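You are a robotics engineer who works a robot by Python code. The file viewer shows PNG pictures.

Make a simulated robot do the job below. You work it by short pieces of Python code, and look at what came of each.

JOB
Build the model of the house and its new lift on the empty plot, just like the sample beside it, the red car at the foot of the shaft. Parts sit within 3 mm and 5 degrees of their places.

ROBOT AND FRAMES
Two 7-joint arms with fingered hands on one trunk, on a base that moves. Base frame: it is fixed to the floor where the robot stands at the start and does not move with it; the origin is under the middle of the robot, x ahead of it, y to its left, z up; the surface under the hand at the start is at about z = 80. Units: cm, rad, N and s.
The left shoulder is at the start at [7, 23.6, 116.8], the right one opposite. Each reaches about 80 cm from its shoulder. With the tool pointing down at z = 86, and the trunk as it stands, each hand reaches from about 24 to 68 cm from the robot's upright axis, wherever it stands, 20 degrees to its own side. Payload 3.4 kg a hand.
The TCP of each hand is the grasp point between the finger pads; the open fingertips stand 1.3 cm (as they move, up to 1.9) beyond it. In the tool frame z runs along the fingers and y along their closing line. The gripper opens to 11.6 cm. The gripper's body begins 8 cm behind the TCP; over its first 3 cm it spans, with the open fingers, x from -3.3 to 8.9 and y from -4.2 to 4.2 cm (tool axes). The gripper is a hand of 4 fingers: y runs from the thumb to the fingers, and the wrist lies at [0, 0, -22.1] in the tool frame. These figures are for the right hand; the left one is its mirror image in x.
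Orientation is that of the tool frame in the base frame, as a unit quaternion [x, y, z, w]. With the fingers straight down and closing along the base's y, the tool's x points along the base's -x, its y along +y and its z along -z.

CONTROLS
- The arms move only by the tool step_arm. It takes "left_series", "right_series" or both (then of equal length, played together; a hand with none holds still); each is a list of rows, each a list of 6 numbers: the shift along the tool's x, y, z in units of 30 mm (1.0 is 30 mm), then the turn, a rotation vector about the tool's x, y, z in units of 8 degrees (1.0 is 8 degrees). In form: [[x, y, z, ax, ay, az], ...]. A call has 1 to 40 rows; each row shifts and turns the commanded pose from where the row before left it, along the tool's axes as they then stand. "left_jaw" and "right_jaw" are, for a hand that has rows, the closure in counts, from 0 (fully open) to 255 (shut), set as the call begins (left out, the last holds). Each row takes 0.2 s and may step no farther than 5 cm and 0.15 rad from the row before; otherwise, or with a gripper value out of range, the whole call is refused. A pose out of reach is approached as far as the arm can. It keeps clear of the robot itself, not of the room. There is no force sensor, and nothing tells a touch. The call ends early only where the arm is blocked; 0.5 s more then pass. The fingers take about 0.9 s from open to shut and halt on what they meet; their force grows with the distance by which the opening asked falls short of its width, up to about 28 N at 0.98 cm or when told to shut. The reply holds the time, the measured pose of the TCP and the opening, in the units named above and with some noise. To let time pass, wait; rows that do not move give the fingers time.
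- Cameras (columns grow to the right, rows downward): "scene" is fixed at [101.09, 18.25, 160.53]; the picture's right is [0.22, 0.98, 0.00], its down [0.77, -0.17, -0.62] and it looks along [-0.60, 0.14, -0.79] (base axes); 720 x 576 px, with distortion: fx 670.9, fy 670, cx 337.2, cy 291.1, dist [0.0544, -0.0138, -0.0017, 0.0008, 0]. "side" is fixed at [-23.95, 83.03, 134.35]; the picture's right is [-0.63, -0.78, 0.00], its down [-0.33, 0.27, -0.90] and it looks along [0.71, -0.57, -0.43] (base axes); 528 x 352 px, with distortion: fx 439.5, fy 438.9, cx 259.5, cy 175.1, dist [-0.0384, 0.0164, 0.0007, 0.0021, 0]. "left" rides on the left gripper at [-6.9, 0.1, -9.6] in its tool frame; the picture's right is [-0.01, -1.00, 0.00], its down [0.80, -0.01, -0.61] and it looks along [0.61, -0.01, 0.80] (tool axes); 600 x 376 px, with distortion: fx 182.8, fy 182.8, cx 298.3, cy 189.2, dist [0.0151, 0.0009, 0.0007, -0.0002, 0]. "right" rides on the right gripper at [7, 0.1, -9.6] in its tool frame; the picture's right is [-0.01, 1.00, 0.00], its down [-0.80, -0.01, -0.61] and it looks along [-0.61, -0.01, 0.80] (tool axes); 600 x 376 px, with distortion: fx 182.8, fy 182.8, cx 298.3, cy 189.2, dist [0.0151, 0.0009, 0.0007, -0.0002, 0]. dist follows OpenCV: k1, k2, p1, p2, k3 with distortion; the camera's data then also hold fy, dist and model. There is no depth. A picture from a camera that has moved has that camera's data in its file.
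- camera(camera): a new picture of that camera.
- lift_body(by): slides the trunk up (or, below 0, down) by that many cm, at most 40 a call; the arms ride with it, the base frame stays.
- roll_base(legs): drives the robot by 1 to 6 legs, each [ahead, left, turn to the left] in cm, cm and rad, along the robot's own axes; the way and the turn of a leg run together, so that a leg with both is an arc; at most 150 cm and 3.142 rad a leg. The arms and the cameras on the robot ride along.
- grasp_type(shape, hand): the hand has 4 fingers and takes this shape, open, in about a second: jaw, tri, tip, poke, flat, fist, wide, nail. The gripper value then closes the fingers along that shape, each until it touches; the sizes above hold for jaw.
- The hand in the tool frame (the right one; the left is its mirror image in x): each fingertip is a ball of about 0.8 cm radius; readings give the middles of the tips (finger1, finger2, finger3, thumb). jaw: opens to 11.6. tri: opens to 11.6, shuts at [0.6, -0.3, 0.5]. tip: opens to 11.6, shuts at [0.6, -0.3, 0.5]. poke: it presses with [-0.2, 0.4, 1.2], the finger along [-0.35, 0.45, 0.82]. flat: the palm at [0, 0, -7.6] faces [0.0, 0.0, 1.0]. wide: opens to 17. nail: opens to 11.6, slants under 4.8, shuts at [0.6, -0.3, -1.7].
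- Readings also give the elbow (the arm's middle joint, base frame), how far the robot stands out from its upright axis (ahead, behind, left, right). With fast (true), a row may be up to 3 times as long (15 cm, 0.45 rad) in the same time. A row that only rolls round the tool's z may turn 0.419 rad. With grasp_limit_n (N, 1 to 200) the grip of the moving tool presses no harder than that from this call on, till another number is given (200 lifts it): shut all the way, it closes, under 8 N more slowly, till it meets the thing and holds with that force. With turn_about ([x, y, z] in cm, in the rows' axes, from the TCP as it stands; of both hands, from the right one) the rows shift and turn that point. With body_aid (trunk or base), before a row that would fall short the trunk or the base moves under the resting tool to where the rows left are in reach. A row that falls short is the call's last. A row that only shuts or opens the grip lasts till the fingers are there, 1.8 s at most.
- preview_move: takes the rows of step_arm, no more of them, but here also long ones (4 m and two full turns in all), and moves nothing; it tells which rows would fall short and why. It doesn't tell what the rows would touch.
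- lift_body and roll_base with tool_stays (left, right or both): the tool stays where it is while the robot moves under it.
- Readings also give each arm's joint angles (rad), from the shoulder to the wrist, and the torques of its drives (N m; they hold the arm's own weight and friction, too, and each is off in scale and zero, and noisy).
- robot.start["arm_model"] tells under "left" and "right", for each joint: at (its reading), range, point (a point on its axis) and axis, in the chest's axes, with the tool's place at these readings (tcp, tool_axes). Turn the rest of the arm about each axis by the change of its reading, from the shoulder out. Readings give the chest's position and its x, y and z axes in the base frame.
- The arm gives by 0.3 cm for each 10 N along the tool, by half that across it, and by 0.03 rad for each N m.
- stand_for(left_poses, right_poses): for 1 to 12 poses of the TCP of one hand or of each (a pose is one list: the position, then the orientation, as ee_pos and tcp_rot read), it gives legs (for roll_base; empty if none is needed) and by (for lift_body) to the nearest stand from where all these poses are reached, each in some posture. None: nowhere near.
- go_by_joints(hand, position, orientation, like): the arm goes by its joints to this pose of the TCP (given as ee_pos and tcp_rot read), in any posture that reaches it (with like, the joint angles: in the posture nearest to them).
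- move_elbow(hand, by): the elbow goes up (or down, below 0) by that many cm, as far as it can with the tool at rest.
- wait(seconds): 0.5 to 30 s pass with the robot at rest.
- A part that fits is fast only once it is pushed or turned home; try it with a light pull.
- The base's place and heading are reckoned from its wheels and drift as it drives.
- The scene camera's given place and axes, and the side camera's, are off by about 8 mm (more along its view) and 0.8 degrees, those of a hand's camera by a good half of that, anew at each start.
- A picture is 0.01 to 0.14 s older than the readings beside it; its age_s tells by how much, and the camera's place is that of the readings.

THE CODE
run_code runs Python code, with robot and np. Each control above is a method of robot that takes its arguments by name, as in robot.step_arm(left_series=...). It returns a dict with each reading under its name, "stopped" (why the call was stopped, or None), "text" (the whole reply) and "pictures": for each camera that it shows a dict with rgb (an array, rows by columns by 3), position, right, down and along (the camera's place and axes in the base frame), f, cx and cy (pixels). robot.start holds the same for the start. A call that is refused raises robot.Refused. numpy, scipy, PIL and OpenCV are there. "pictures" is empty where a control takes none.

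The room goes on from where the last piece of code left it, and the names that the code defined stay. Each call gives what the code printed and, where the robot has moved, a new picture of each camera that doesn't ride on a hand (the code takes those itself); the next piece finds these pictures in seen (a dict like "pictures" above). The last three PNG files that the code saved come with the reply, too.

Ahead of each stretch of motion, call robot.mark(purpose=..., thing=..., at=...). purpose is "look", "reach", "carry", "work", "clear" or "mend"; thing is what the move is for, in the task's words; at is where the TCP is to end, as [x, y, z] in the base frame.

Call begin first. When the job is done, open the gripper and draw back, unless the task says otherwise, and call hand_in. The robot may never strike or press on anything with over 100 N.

Request:
begin()

```text
The code runs in /workdir/runs/start0.
time: 0.0
left_ee_pos: [31.75, 45.32, 110.45]
left_tcp_rot: [-0.001, 1.0, 0.0, -0.001]
left_width: 11.56
left_shape: jaw
left_fingertips: [[-1.95, 6.58, 0.46], [1.96, 6.56, 0.5], [1.93, -6.56, 0.52], [-1.96, -6.62, 0.46]]
left_joint angles: [0.614, 2.138, -0.403, 1.99, -1.04, 1.628, -1.419]
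left_joint torques: [2.96, 7.56, 5.13, -3.19, -0.02, 0.04, 0.04]
left_elbow: [1.26, 47.31, 129.46]
right_ee_pos: [52.11, 7.11, 113.03]
right_tcp_rot: [0.0, 1.0, -0.001, 0.0]
right_width: 11.61
right_shape: jaw
right_fingertips: [[1.88, 6.61, 0.52], [-1.88, 6.61, 0.58], [-1.87, -6.55, 0.48], [1.82, -6.58, 0.48]]
right_joint angles: [1.897, -0.3, -1.356, 0.508, -1.515, 1.895, 2.421]
right_joint torques: [12.91, 2.27, 2.3, 0.3, -0.11, -0.25, 0.01]
right_elbow: [30.84, -13.01, 125.38]
trunk travel left (down, up): [-67.5, 26.5]
robot x, y, heading: [0.41, -0.01, -0.001]
stands out: [57.2, 26.3, 54.3, 30.0]
chest position: [0.18, 0.27, 116.89]
chest axes: [[1.0, 0.0, -0.0021], [0.0, 1.0, -0.002], [0.0021, 0.002, 1.0]]
at 0 s; pictures: scene, side
```

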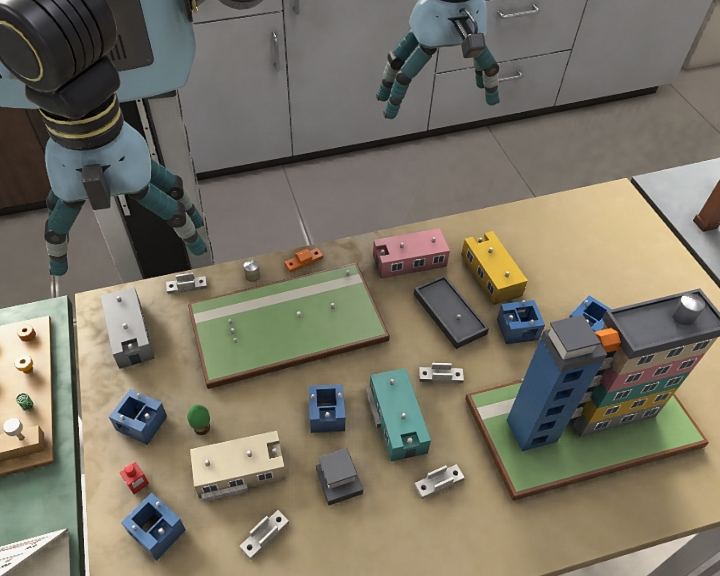

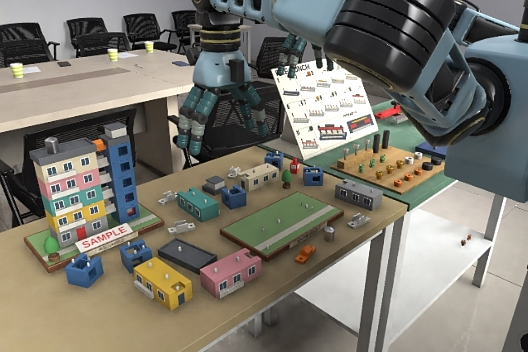

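```python
from PIL import Image
import cv2, os, json
print(robot.start.keys())
print(robot.start['arm_model'])
P={}
for c in ['scene','side','left','right']:
    r=robot.camera(camera=c)
    p=r['pictures'][c]
    P[c]=p
    print(c,{k:v for k,v in p.items() if k!='rgb'})
    Image.fromarray(p['rgb']).save(f'{c}0.png')
def up(img,box,s,name):
    x0,y0,x1,y1=box
    im=cv2.resize(img[y0:y1,x0:x1],None,fx=s,fy=s,interpolation=cv2.INTER_CUBIC)
    Image.fromarray(im).save(name)
up(P['left']['rgb'],(0,0,600,376),2,'a.png')
up(P['right']['rgb'],(0,0,600,376),2,'b.png')
up(P['side']['rgb'],(0,110,400,330),4,'c.png')
print(os.getcwd())
```

```text
dict_keys(['stopped', 'text', 'time', 'left_ee_pos', 'left_tcp_rot', 'left_width', 'left_shape', 'left_fingertips', 'left_joint angles', 'left_joint torques', 'left_elbow', 'right_ee_pos', 'right_tcp_rot', 'right_width', 'right_shape', 'right_fingertips', 'right_joint angles', 'right_joint torques', 'right_elbow', 'trunk travel left (down, up)', 'robot x, y, heading', 'stands out', 'chest position', 'chest axes', 'pictures', 'arm_model'])
{'left': {'at': [0.61418, 2.13803, -0.40317, 1.98985, -1.03969, 1.62822, -1.41948], 'range': [[-1.15192, 2.96706], [-0.40143, 2.56563], [-2.56563, 2.56563], [0.03491, 2.51327], [-2.86234, 2.86234], [-2.00713, 2.00713], [-3.00197, 3.00197]], 'point': [[6.75, 16.68, 0.06], [6.75, 23.37, 0.07], [4.2, 30.29, 3.68], [0.96, 47.02, 12.86], [10.82, 48.01, 14.9], [31.19, 44.9, 16.15], [31.21, 44.91, 10.65]], 'axis': [[0.0, -1.0, -0.002], [0.816, -0.0012, 0.578], [0.3105, -0.8425, -0.4401], [0.1282, 0.4959, -0.8589], [-0.9867, 0.1508, -0.0602], [0.1509, 0.9885, 0.0037], [-0.0033, -0.0032, 1.0]], 'slides': [False, False, False, False, False, False, False], 'tcp': [31.26, 44.97, -6.0], 'tool_axes': [[-1.0, 0.0002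, -0.0033], [0.0001, 1.0, 0.0032], [0.0033, 0.0032, -1.0]]}, 'right': {'at': [1.89647, -0.30002, -1.3563, 0.50719, -1.51582, 1.89508, 2.4206], 'range': [[-1.15192, 2.96706], [-0.40143, 2.56563], [-2.56563, 2.56563], [0.03491, 2.51327], [-2.86234, 2.86234], [-2.00713, 2.00713], [-3.00197, 3.00197]], 'point': [[6.75, -17.15, -0.01], [6.75, -23.84, -0.02], [14.17, -21.42, 2.5], [30.51, -13.1, 8.72], [38.69, -8.12, 12.01], [51.58, 6.55, 18.67], [51.6, 6.57, 13.17]], 'axis': [[0.0, -1.0, -0.002], [0.3219, 0.0019, -0.9468], [0.9045, 0.295, 0.3081], [-0.2549, -0.2053, 0.9449], [0.6245, 0.7111, 0.323], [-0.7511, 0.6602, -0.001], [0.0038, 0.0028, -1.0]], 'slides': [False, False, False, False, False, False, False], 'tcp': [51.66, 6.61, -3.47], 'tool_axes': [[-1.0, 0.0001, -0.0038], [0.0, 1.0, 0.0028], [0.0038, 0.0028, -1.0]]}}
scene {'position': array([101.09,  18.25, 160.53]), 'right': array([0.2201, 0.9755, 0.    ]), 'down': array([ 0.767 , -0.1731, -0.6179]), 'along': array([-0.6028,  0.136 , -0.7862]), 'f': 670.9, 'cx': 337.2, 'cy': 291.1, 'fy': 670.0, 'dist': array([ 0.0544, -0.0138, -0.0017,  0.0008,  0.    ]), 'model': 'radial', 'age_s': 0.111}
side {'position': array([-23.95,  83.03, 134.35]), 'right': array([-0.6251, -0.7806,  0.    ]), 'down': array([-0.3325,  0.2662, -0.9048]), 'along': array([ 0.7062, -0.5656, -0.4259]), 'f': 439.5, 'cx': 259.5, 'cy': 175.1, 'fy': 438.9, 'dist': array([-0.0384,  0.0164,  0.0007,  0.0021,  0.    ]), 'model': 'radial', 'age_s': 0.109}
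left {'position': array([ 38.78,  45.46, 120.11]), 'right': array([ 9.1e-03, -1.0e+00,  7.0e-04]), 'down': array([-0.7933, -0.0068,  0.6087]), 'along': array([-0.6086, -0.006 , -0.7934]), 'f': 182.8, 'cx': 298.3, 'cy': 189.2, 'fy': 182.8, 'dist': array([ 0.0151,  0.0009,  0.0007, -0.0002,  0.    ]), 'model': 'radial', 'age_s': 0.114}
right {'position': array([ 45.23,   7.22, 122.64]), 'right': array([ 8.6e-03,  1.0e+00, -1.0e-04]), 'down': array([ 0.7956, -0.0068,  0.6059]), 'along': array([ 0.6058, -0.0053, -0.7956]), 'f': 182.8, 'cx': 298.3, 'cy': 189.2, 'fy': 182.8, 'dist': array([ 0.0151,  0.0009,  0.0007, -0.0002,  0.    ]), 'model': 'radial', 'age_s': 0.092}
/workdir/runs/start0
at 0 s; pictures: a.png, b.png, c.png
```

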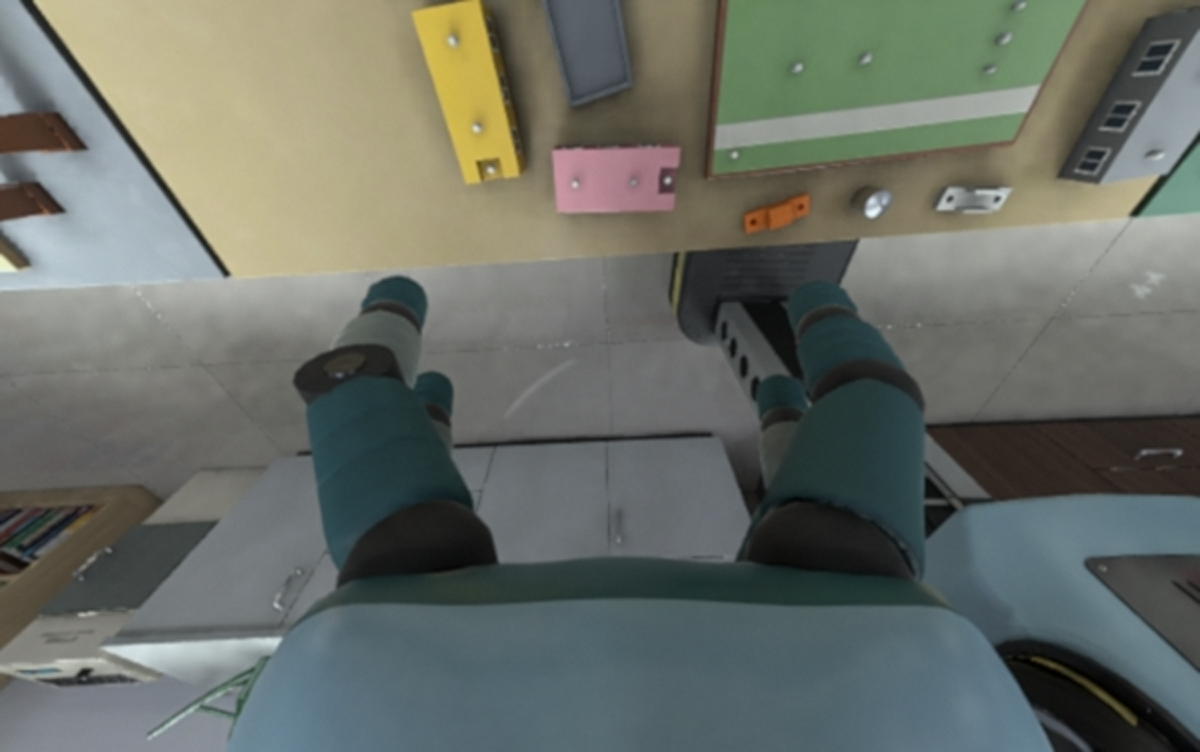

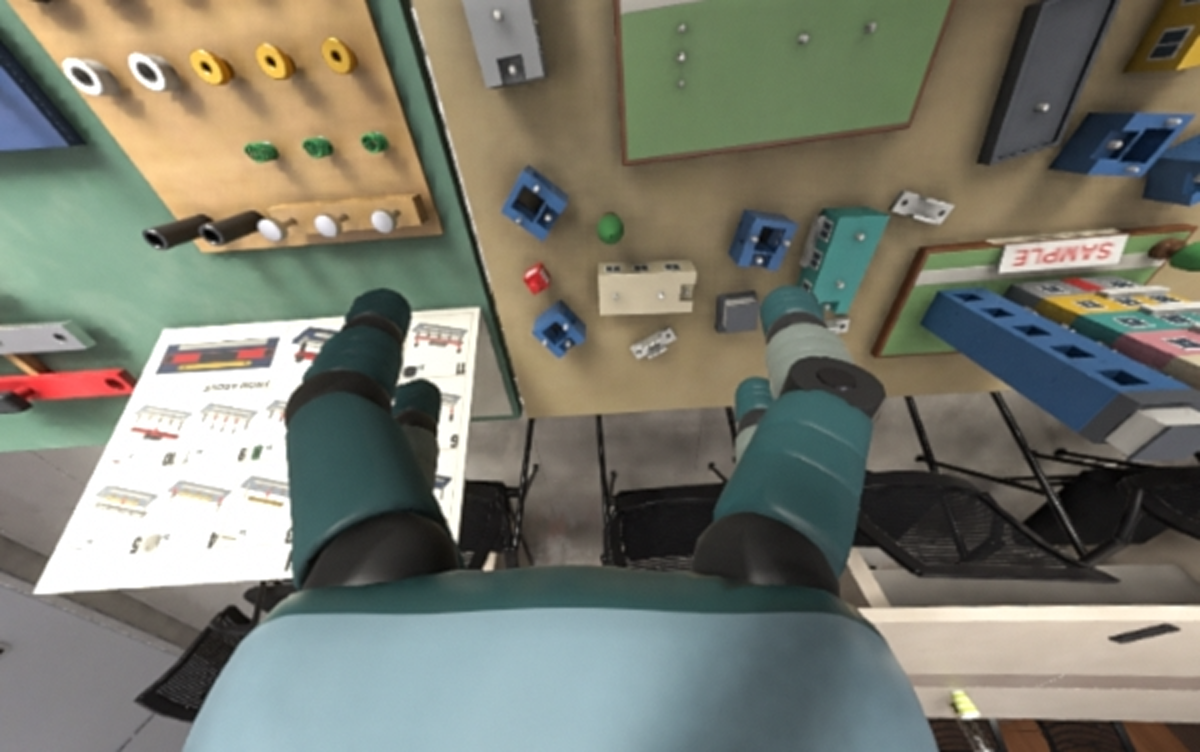

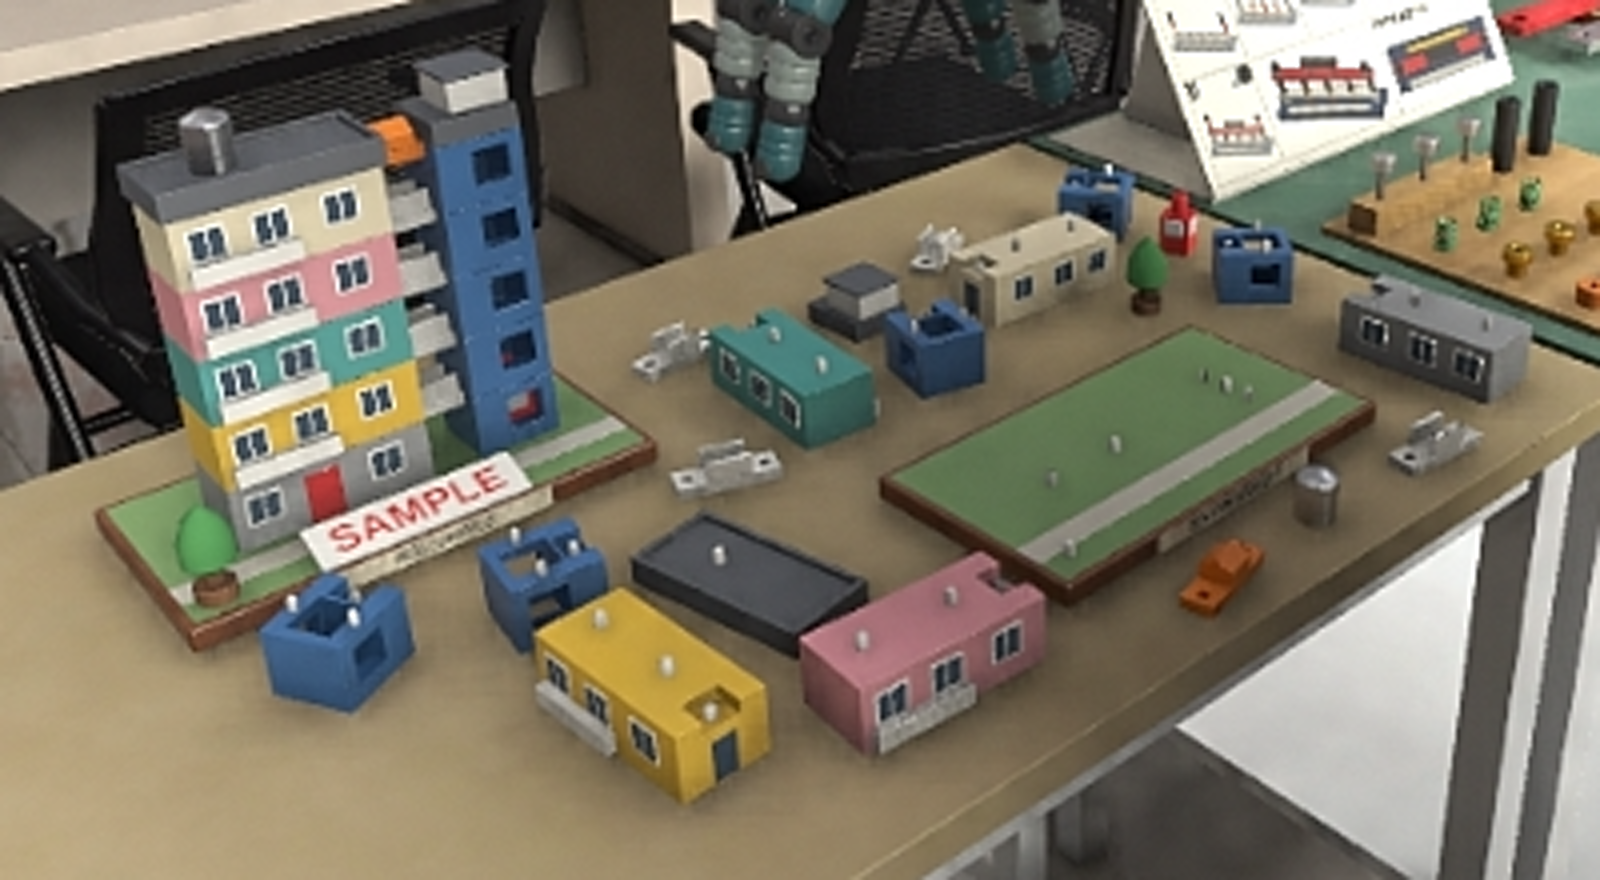

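```python
def avg(c,n=8):
    ims=[];
    for i in range(n):
        p=robot.camera(camera=c)['pictures'][c]
        ims.append(p['rgb'].astype(np.float32))
    q=dict(p); q['rgb']=np.clip(np.mean(ims,0),0,255).astype(np.uint8); q['std']=np.std(ims,0).mean()
    return q
S0=avg('scene'); D0=avg('side'); L0=avg('left'); R0=avg('right')
print(S0['std'],D0['std'],L0['std'],R0['std'])
up(S0['rgb'],(80,220,400,400),5,'a.png')
up(S0['rgb'],(90,370,380,576),5,'b.png')
up(S0['rgb'],(360,210,720,520),4,'c.png')
```

```text
0.6902588 0.7074165 5.2140093 2.9484146
at 0 s; pictures: a.png, b.png, c.png
```

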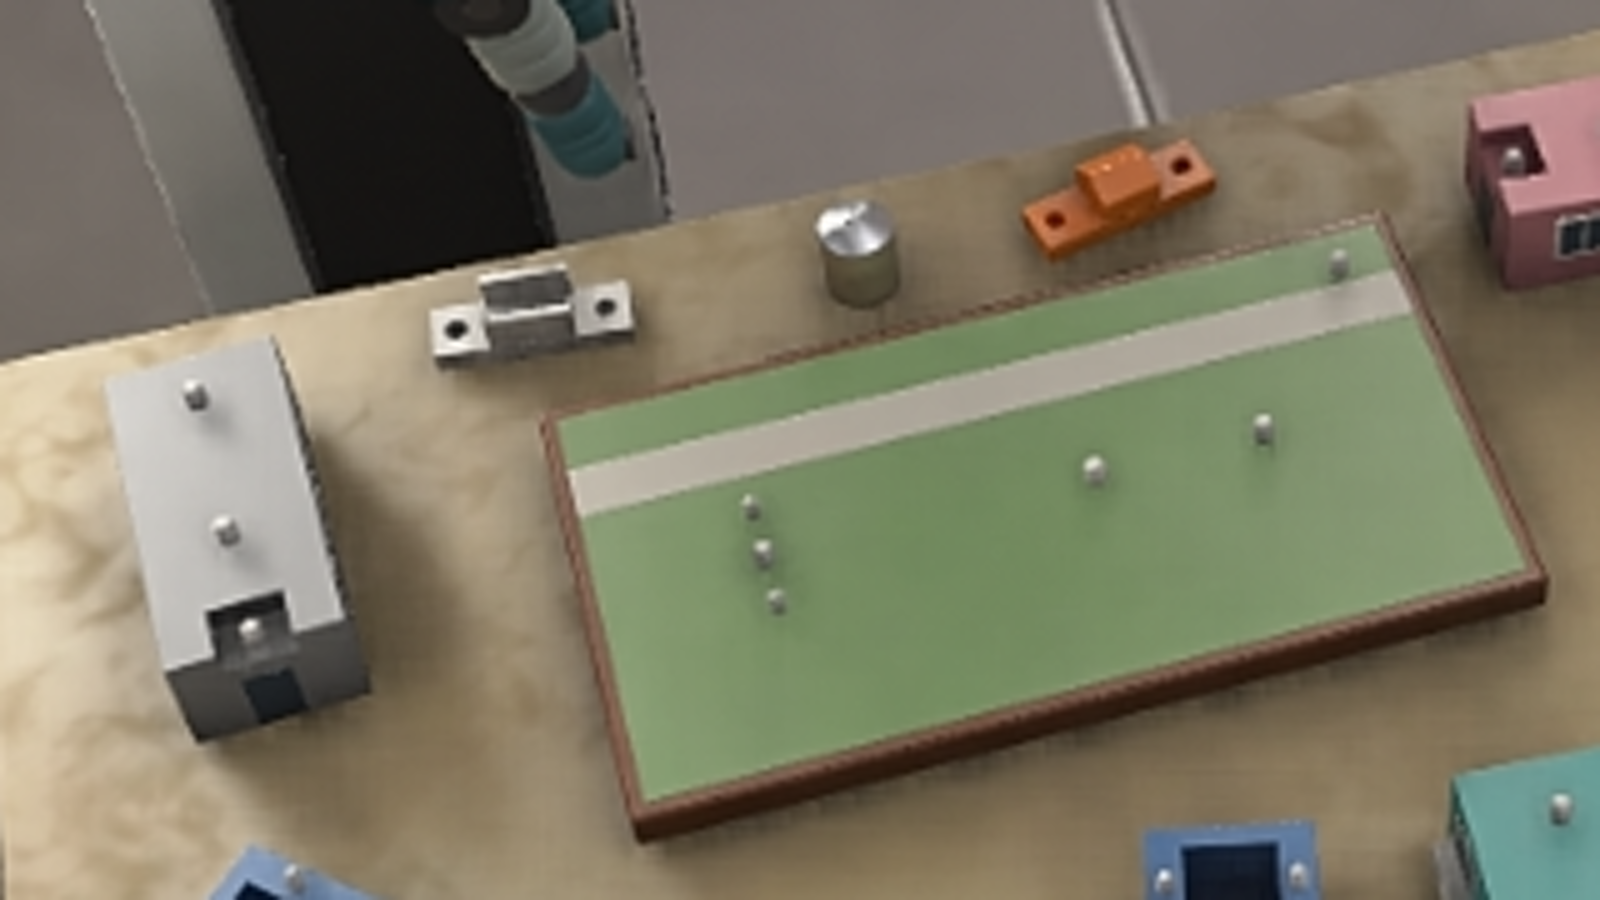

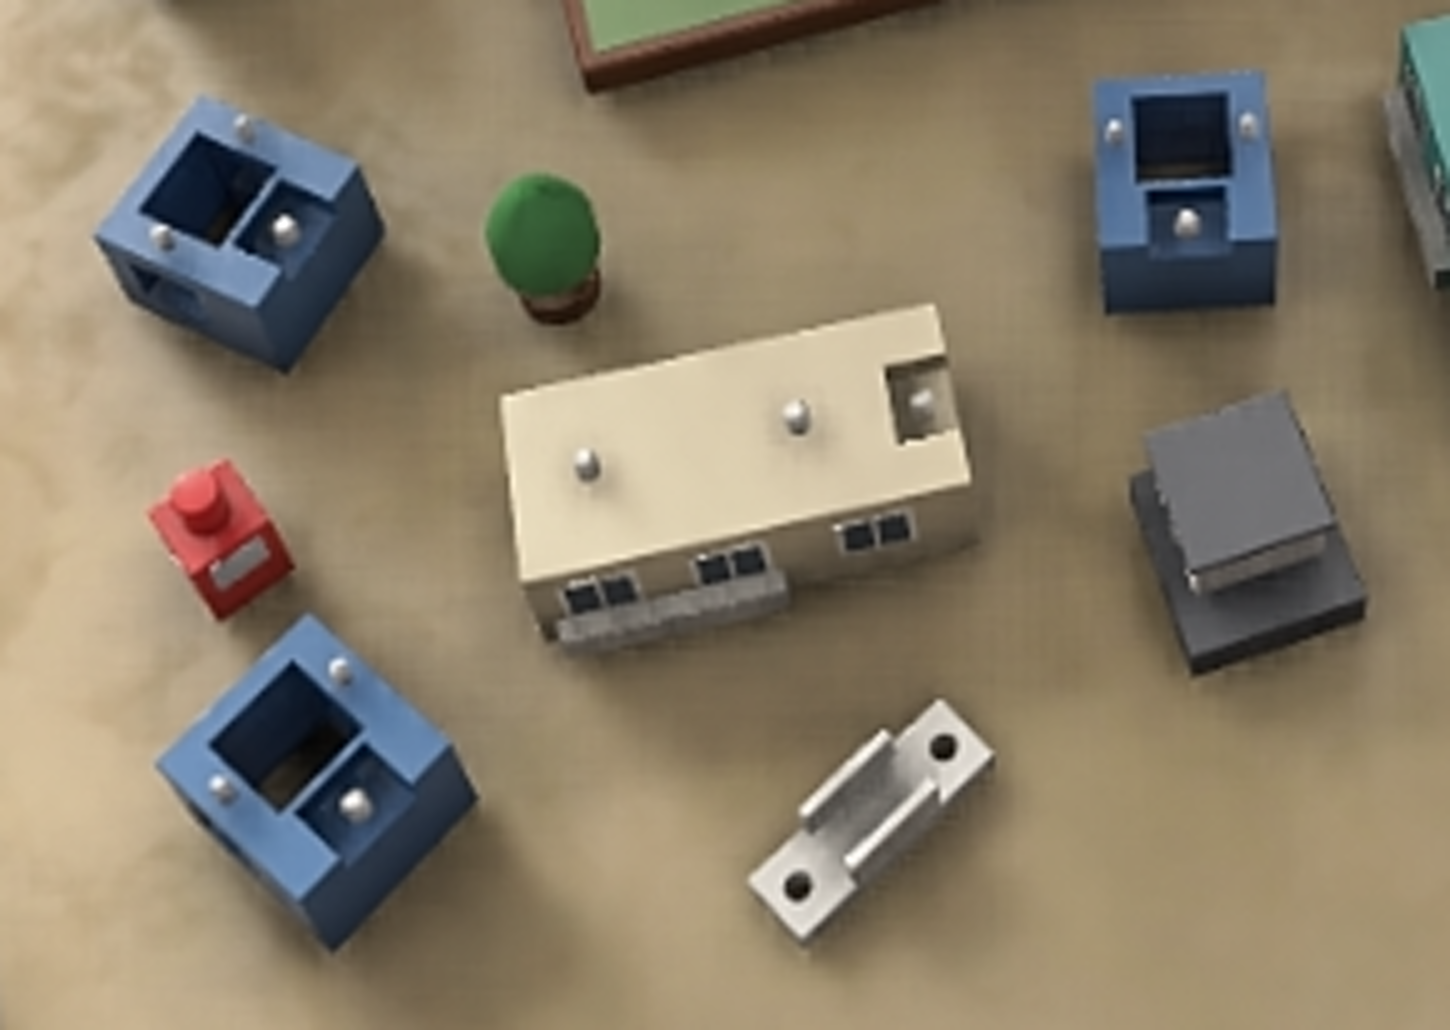

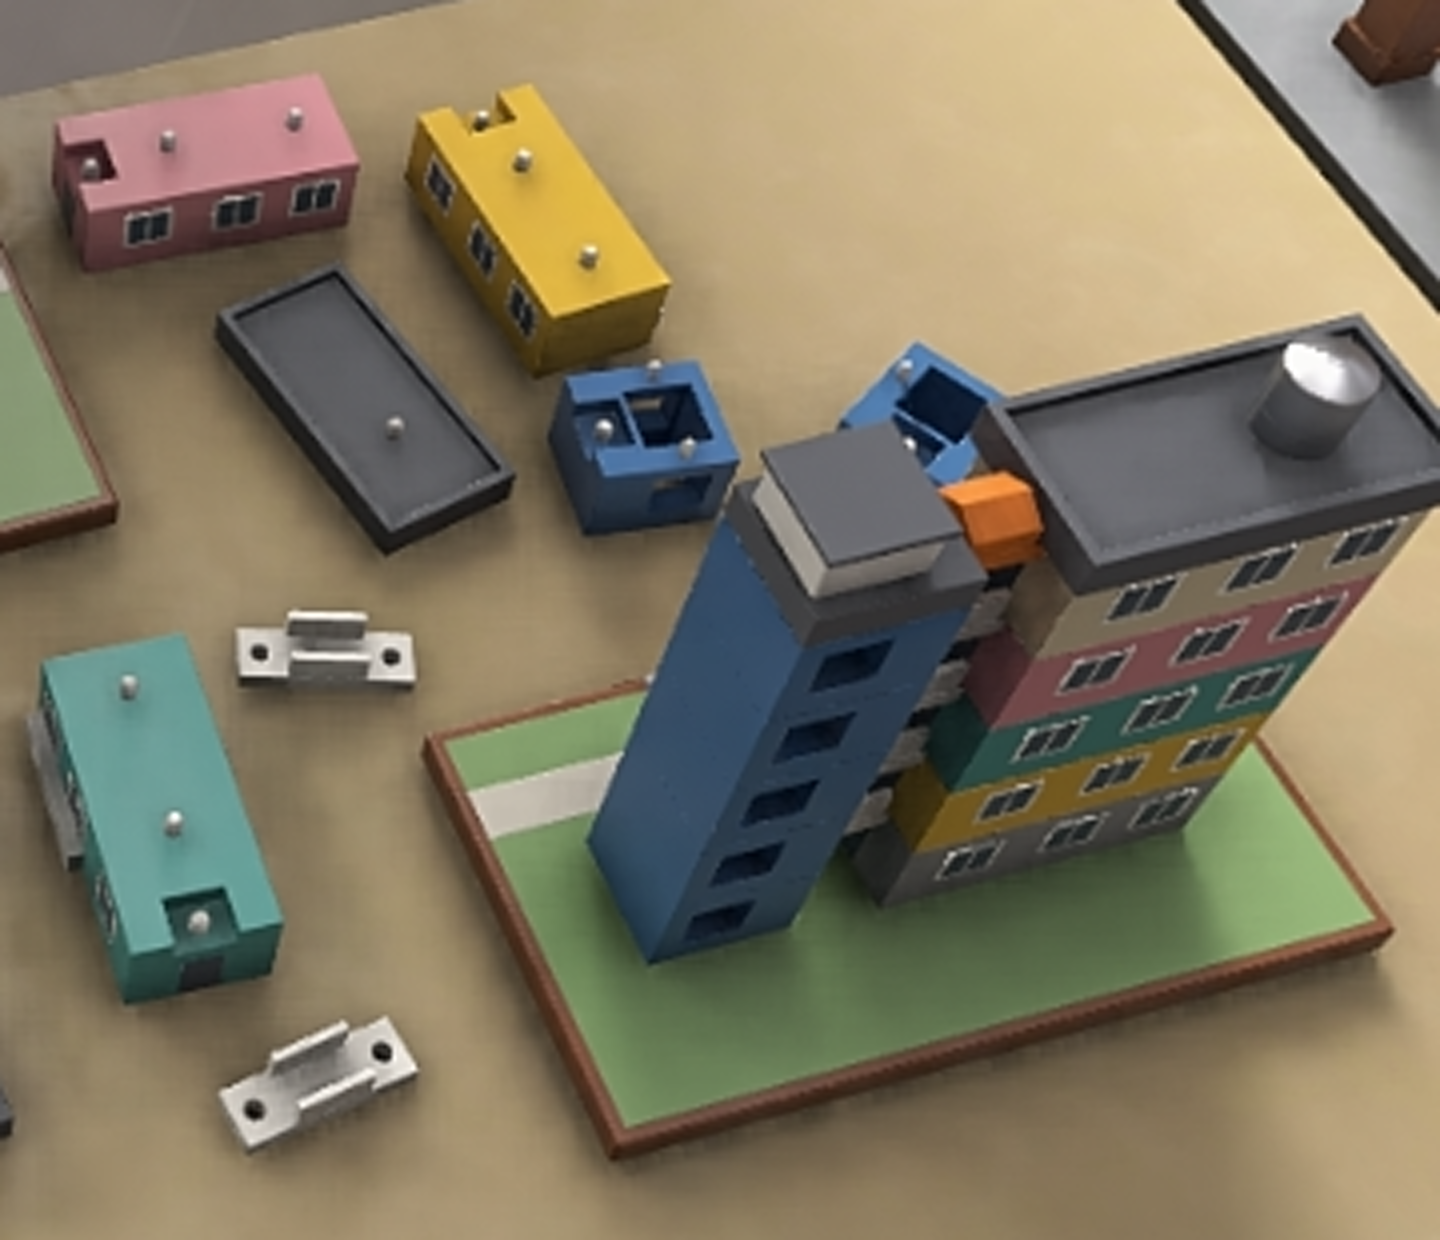

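```python
S0=avg('scene',12); D0=avg('side',12); L0=avg('left',24); R0=avg('right',24)
def up(img,box,s,name,grid=0):
    x0,y0,x1,y1=box
    im=cv2.resize(img[y0:y1,x0:x1],None,fx=s,fy=s,interpolation=cv2.INTER_CUBIC)
    if grid:
        im=im.copy()
        for x in range((x0//grid+1)*grid,x1,grid):
            X=int((x-x0+.5)*s); cv2.line(im,(X,0),(X,10),(255,255,0),1); cv2.putText(im,str(x),(X-12,22),0,.4,(255,255,0),1)
        for y in range((y0//grid+1)*grid,y1,grid):
            Y=int((y-y0+.5)*s); cv2.line(im,(0,Y),(10,Y),(255,255,0),1); cv2.putText(im,str(y),(12,Y+4),0,.4,(255,255,0),1)
    Image.fromarray(im).save(name)
up(D0['rgb'],(15,115,175,280),8,'a.png',10)
up(R0['rgb'],(220,0,480,200),6,'b.png',10)
up(R0['rgb'],(430,0,600,240),6,'c.png',10)
```

```text
at 0 s; pictures: a.png, b.png, c.png
```

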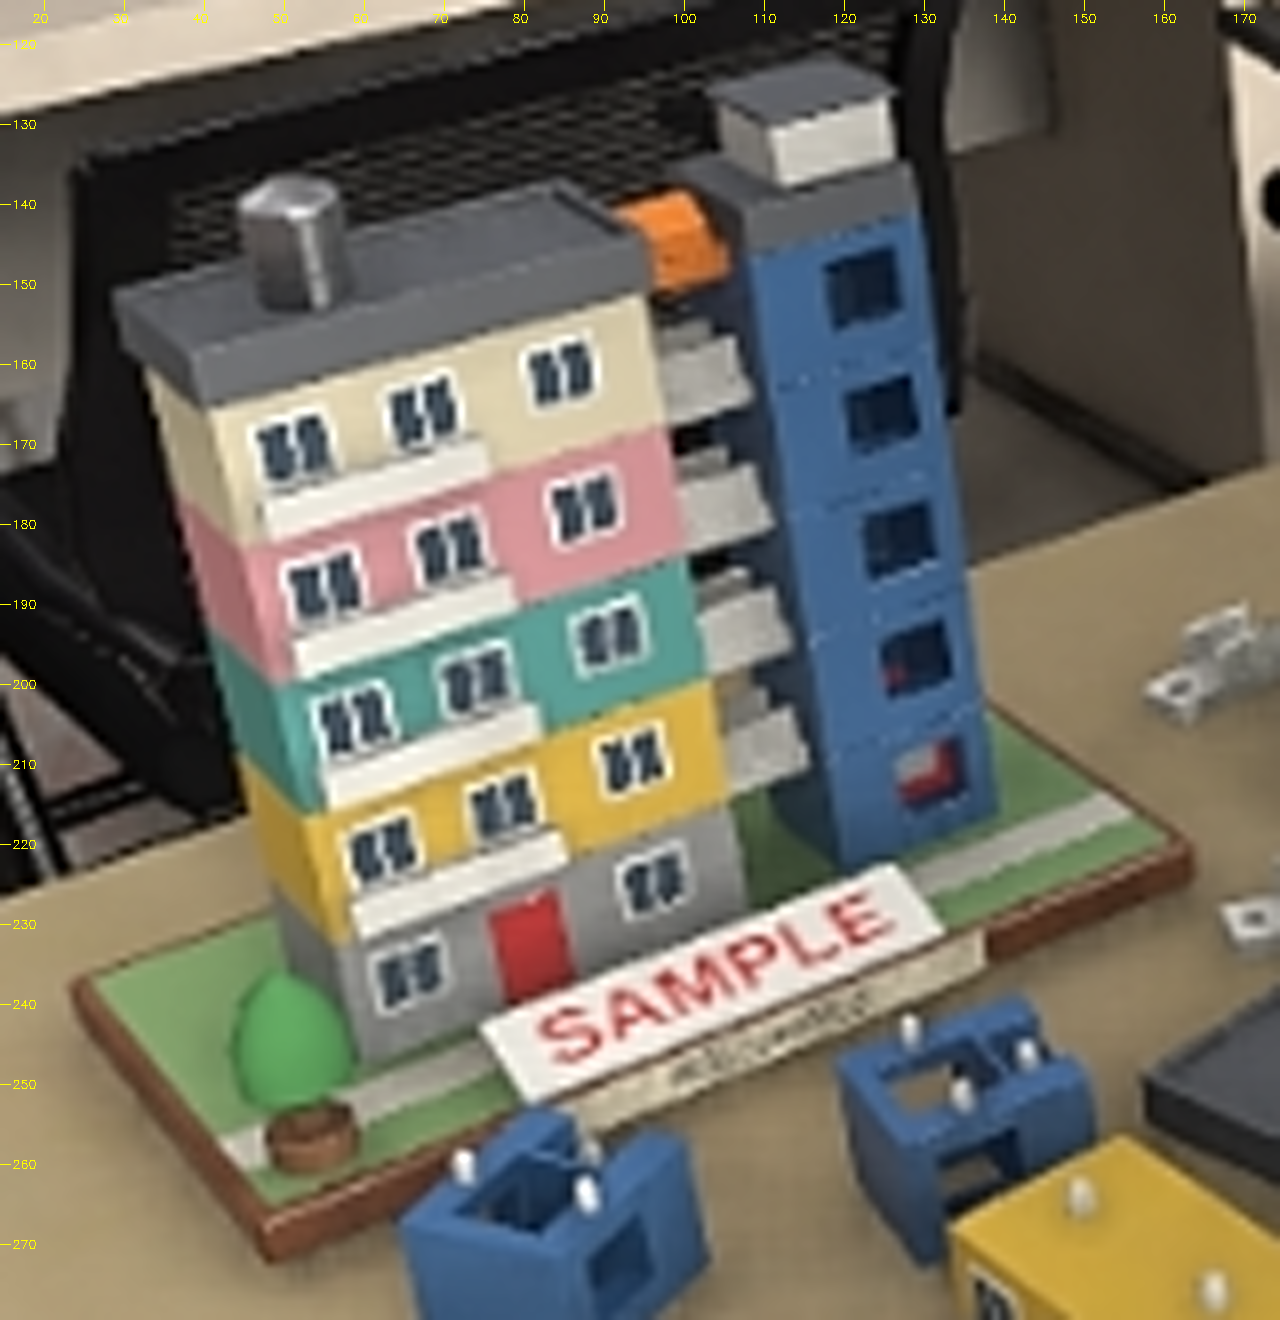

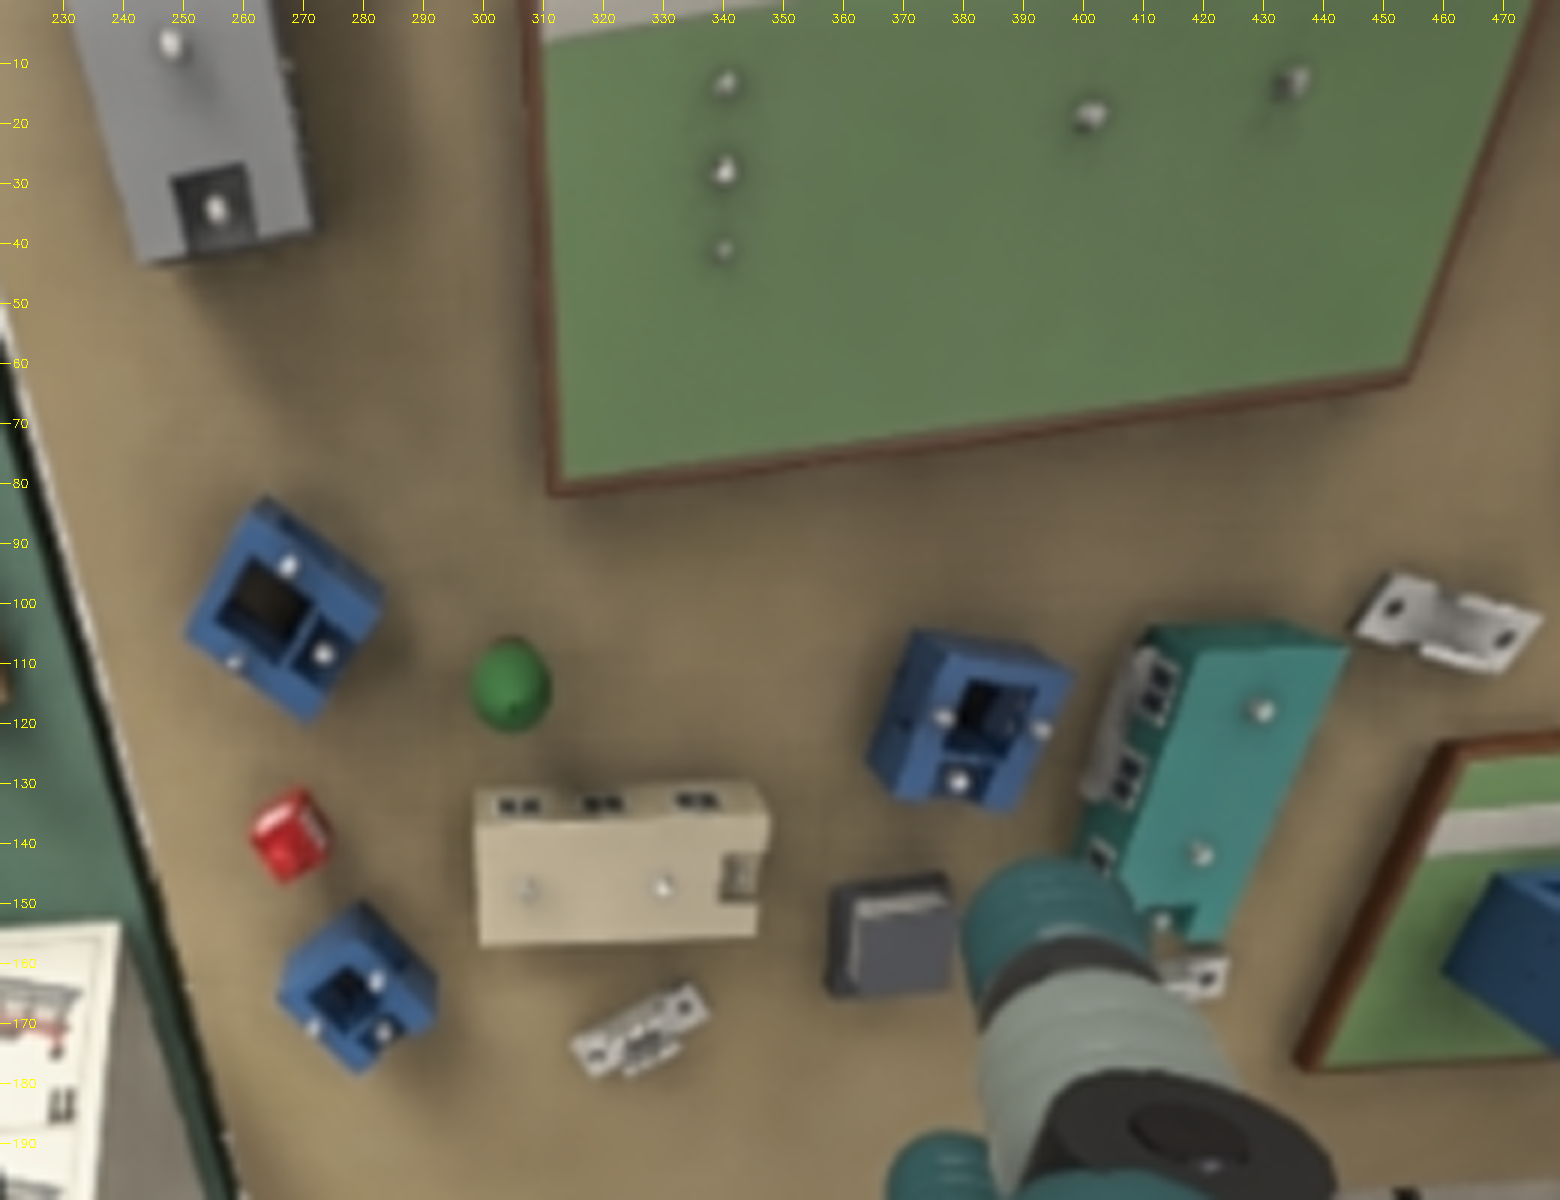

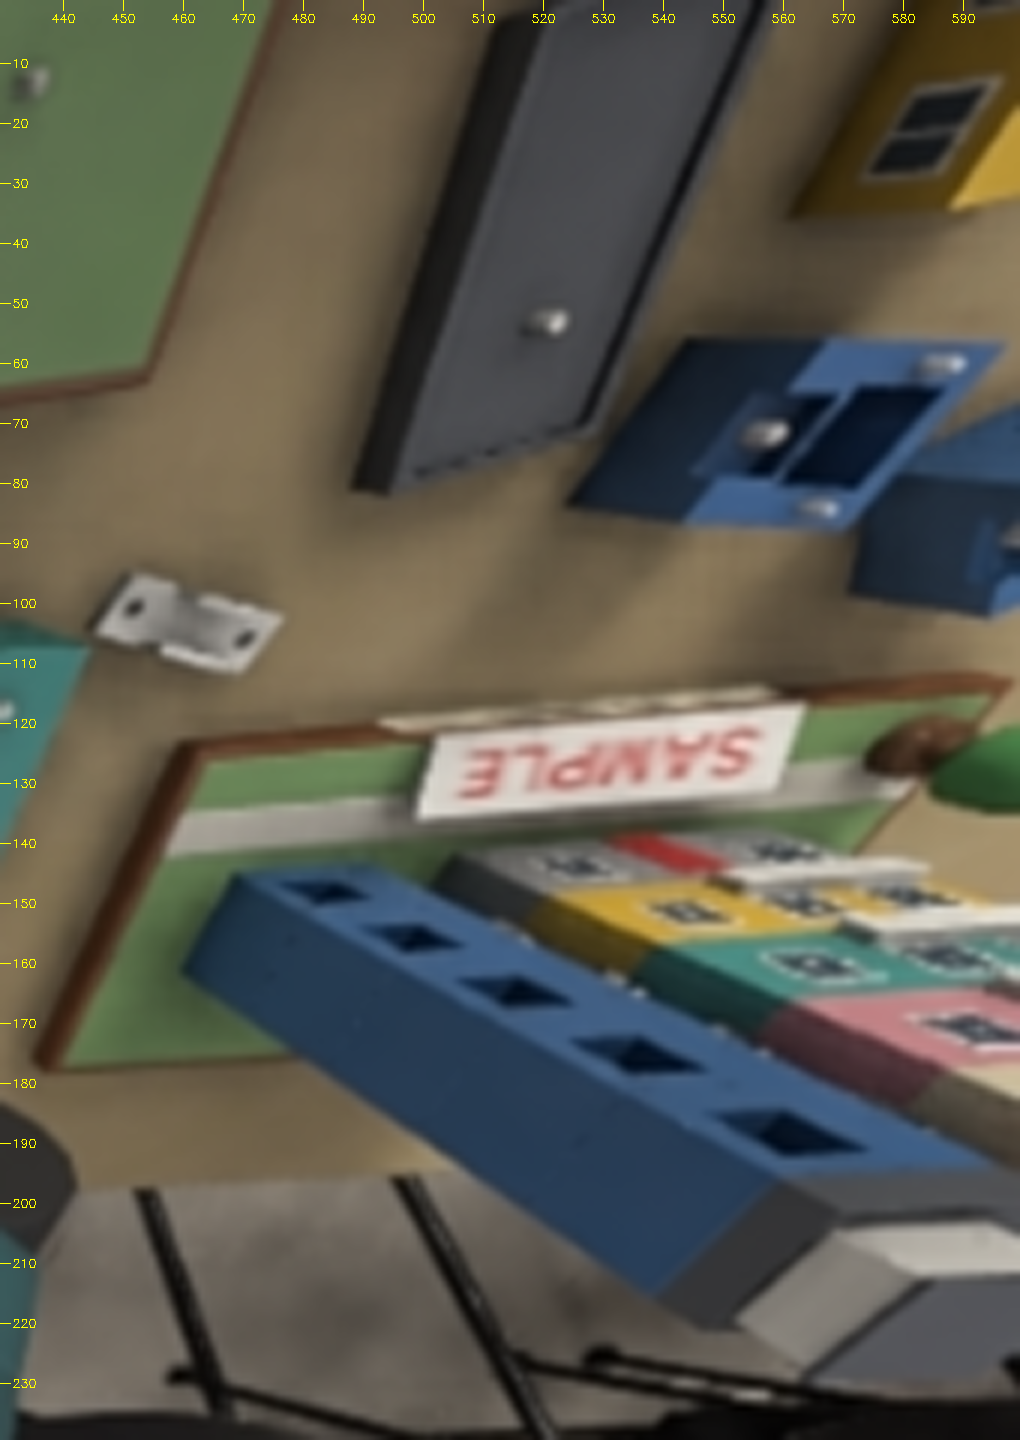

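```python
from scipy.spatial.transform import Rotation as Rot
from scipy.optimize import least_squares
np.set_printoptions(precision=3,suppress=True,linewidth=160)
class Cam:
    def __init__(s,pos,R,p):
        s.pos=np.array(pos,float); s.R=np.array(R,float); s.p=p
        s.K=np.array([[p['f'],0,p['cx']],[0,p['fy'],p['cy']],[0,0,1]]); s.d=np.array(p['dist'],float)
    def proj(s,X):
        X=np.atleast_2d(X); c=(X-s.pos)@s.R.T
        x=c[:,0]/c[:,2]; y=c[:,1]/c[:,2]; r2=x*x+y*y; k1,k2,p1,p2,k3=s.d
        g=1+k1*r2+k2*r2*r2
        xd=x*g+2*p1*x*y+p2*(r2+2*x*x); yd=y*g+p1*(r2+2*y*y)+2*p2*x*y
        return np.stack([s.K[0,0]*xd+s.K[0,2],s.K[1,1]*yd+s.K[1,2]],1)
    def ray(s,uv):
        uv=np.atleast_2d(np.array(uv,float))
        n=cv2.undistortPoints(uv.reshape(-1,1,2),s.K,s.d).reshape(-1,2)
        d=np.c_[n,np.ones(len(n))]@s.R
        return d/np.linalg.norm(d,axis=1,keepdims=True)
    def onz(s,uv,z):
        d=s.ray(uv); t=(z-s.pos[2])/d[:,2]
        return s.pos+d*t[:,None]
def orth(R):
    U,_,V=np.linalg.svd(R); return U@V
def nomcam(p): return Cam(p['position'],orth(np.array([p['right'],p['down'],p['along']])),p)
def tri(obs):
    A=np.zeros((3,3)); b=np.zeros(3)
    for c,uv in obs:
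        d=c.ray(uv)[0]; M=np.eye(3)-np.outer(d,d); A+=M; b+=M@c.pos
    X=np.linalg.solve(A,b)
    return X,[np.round(c.proj(X)[0]-uv,1) for c,uv in obs]
def z2p(box,s,pts): return (np.array(pts,float)+.5)/s-.5+np.array(box[:2])
cS,cD,cL,cR=[nomcam(p) for p in (S0,D0,L0,R0)]
sA=lambda p:z2p((80,220),5,p); sB=lambda p:z2p((90,370),5,p); sC=lambda p:z2p((360,210),4,p)
dC=lambda p:z2p((0,110),4,p); rB=lambda p:z2p((220,0),6,p); rC=lambda p:z2p((430,0),6,p); lA=lambda p:z2p((0,0),2,p)
pts={
'plotFR':[(cS,sA((543,417))),(cD,dC((1375,404))),(cL,lA((1016,143)))],
'plotFL':[(cS,sA((1384,211))),(cD,dC((1068,585))),(cL,lA((707,178)))],
'plotBL':[(cS,sA((1548,573))),(cD,dC((880,480))),(cR,rB((1410,383)))],
'plotBR':[(cS,sA((635,817))),(cD,dC((1194,324))),(cR,rB((548,497)))],
'ps1':[(cS,sA((751,504))),(cD,dC((1248,391))),(cR,rB((727,82))),(cL,lA((991,69)))],
'pc':[(cS,sA((763,549))),(cD,dC((1227,381))),(cR,rB((725,171))),(cL,lA((1005,38)))],
'ps2':[(cS,sA((777,598))),(cD,dC((1205,373))),(cR,rB((724,249))),(cL,lA((1020,6)))],
'ph1':[(cS,sA((1094,466))),(cD,dC((1116,441))),(cR,rB((1094,113))),(cL,lA((867,58)))],
'ph2':[(cS,sA((1263,425))),(cD,dC((1052,476))),(cR,rB((1298,78))),(cL,lA((798,67)))],
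'pt':[(cS,sA((1338,261))),(cD,dC((1070,546))),(cL,lA((735,155)))],
}
for k,o in pts.items(): print(k,*tri(o))
up(L0['rgb'],(190,0,400,130),7,'a.png',10)
up(L0['rgb'],(390,0,600,130),7,'b.png',10)
up(D0['rgb'],(190,140,400,270),7,'c.png',10)
```

```text
plotFR [36.093  9.133 80.851] [array([-6.1, -5.5]), array([-1.1,  0.4]), array([-3.4, -4.1])]
plotFL [33.524 35.518 80.568] [array([-6.7, -4.9]), array([-1.5,  1.3]), array([-2.6, -4.7])]
plotBL [48.318 37.194 80.103] [array([-4.8, -2.3]), array([-1.3,  1.8]), array([0.6, 2.9])]
plotBR [50.849 10.269 80.439] [array([-6.9, -2.1]), array([-0.9,  1.5]), array([2.8, 1.9])]
ps1 [41.039 14.628 81.24 ] [array([-7.3, -4.9]), array([0.2, 1.4]), array([2.5, 2.3]), array([-1.5, -4.9])]
pc [42.777 14.782 81.241] [array([-7.3, -4.7]), array([0. , 1.4]), array([2.3, 1.8]), array([-1.5, -5. ])]
ps2 [44.481 14.958 81.162] [array([-7.3, -4.9]), array([0.2, 1.3]), array([1.9, 1.9]), array([-2. , -5.6])]
ph1 [41.804 24.672 81.107] [array([-7.1, -4.8]), array([0. , 1.5]), array([1.3, 2.3]), array([-2.4, -5.2])]
ph2 [41.294 29.891 81.003] [array([-7.1, -5. ]), array([-0. ,  1.6]), array([0.4, 2.9]), array([-2.9, -5. ])]
pt [35.546 33.561 81.058] [array([-6.7, -5.2]), array([-0.9,  1.2]), array([-2.9, -5.8])]
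at 0 s; pictures: a.png, b.png, c.png
```

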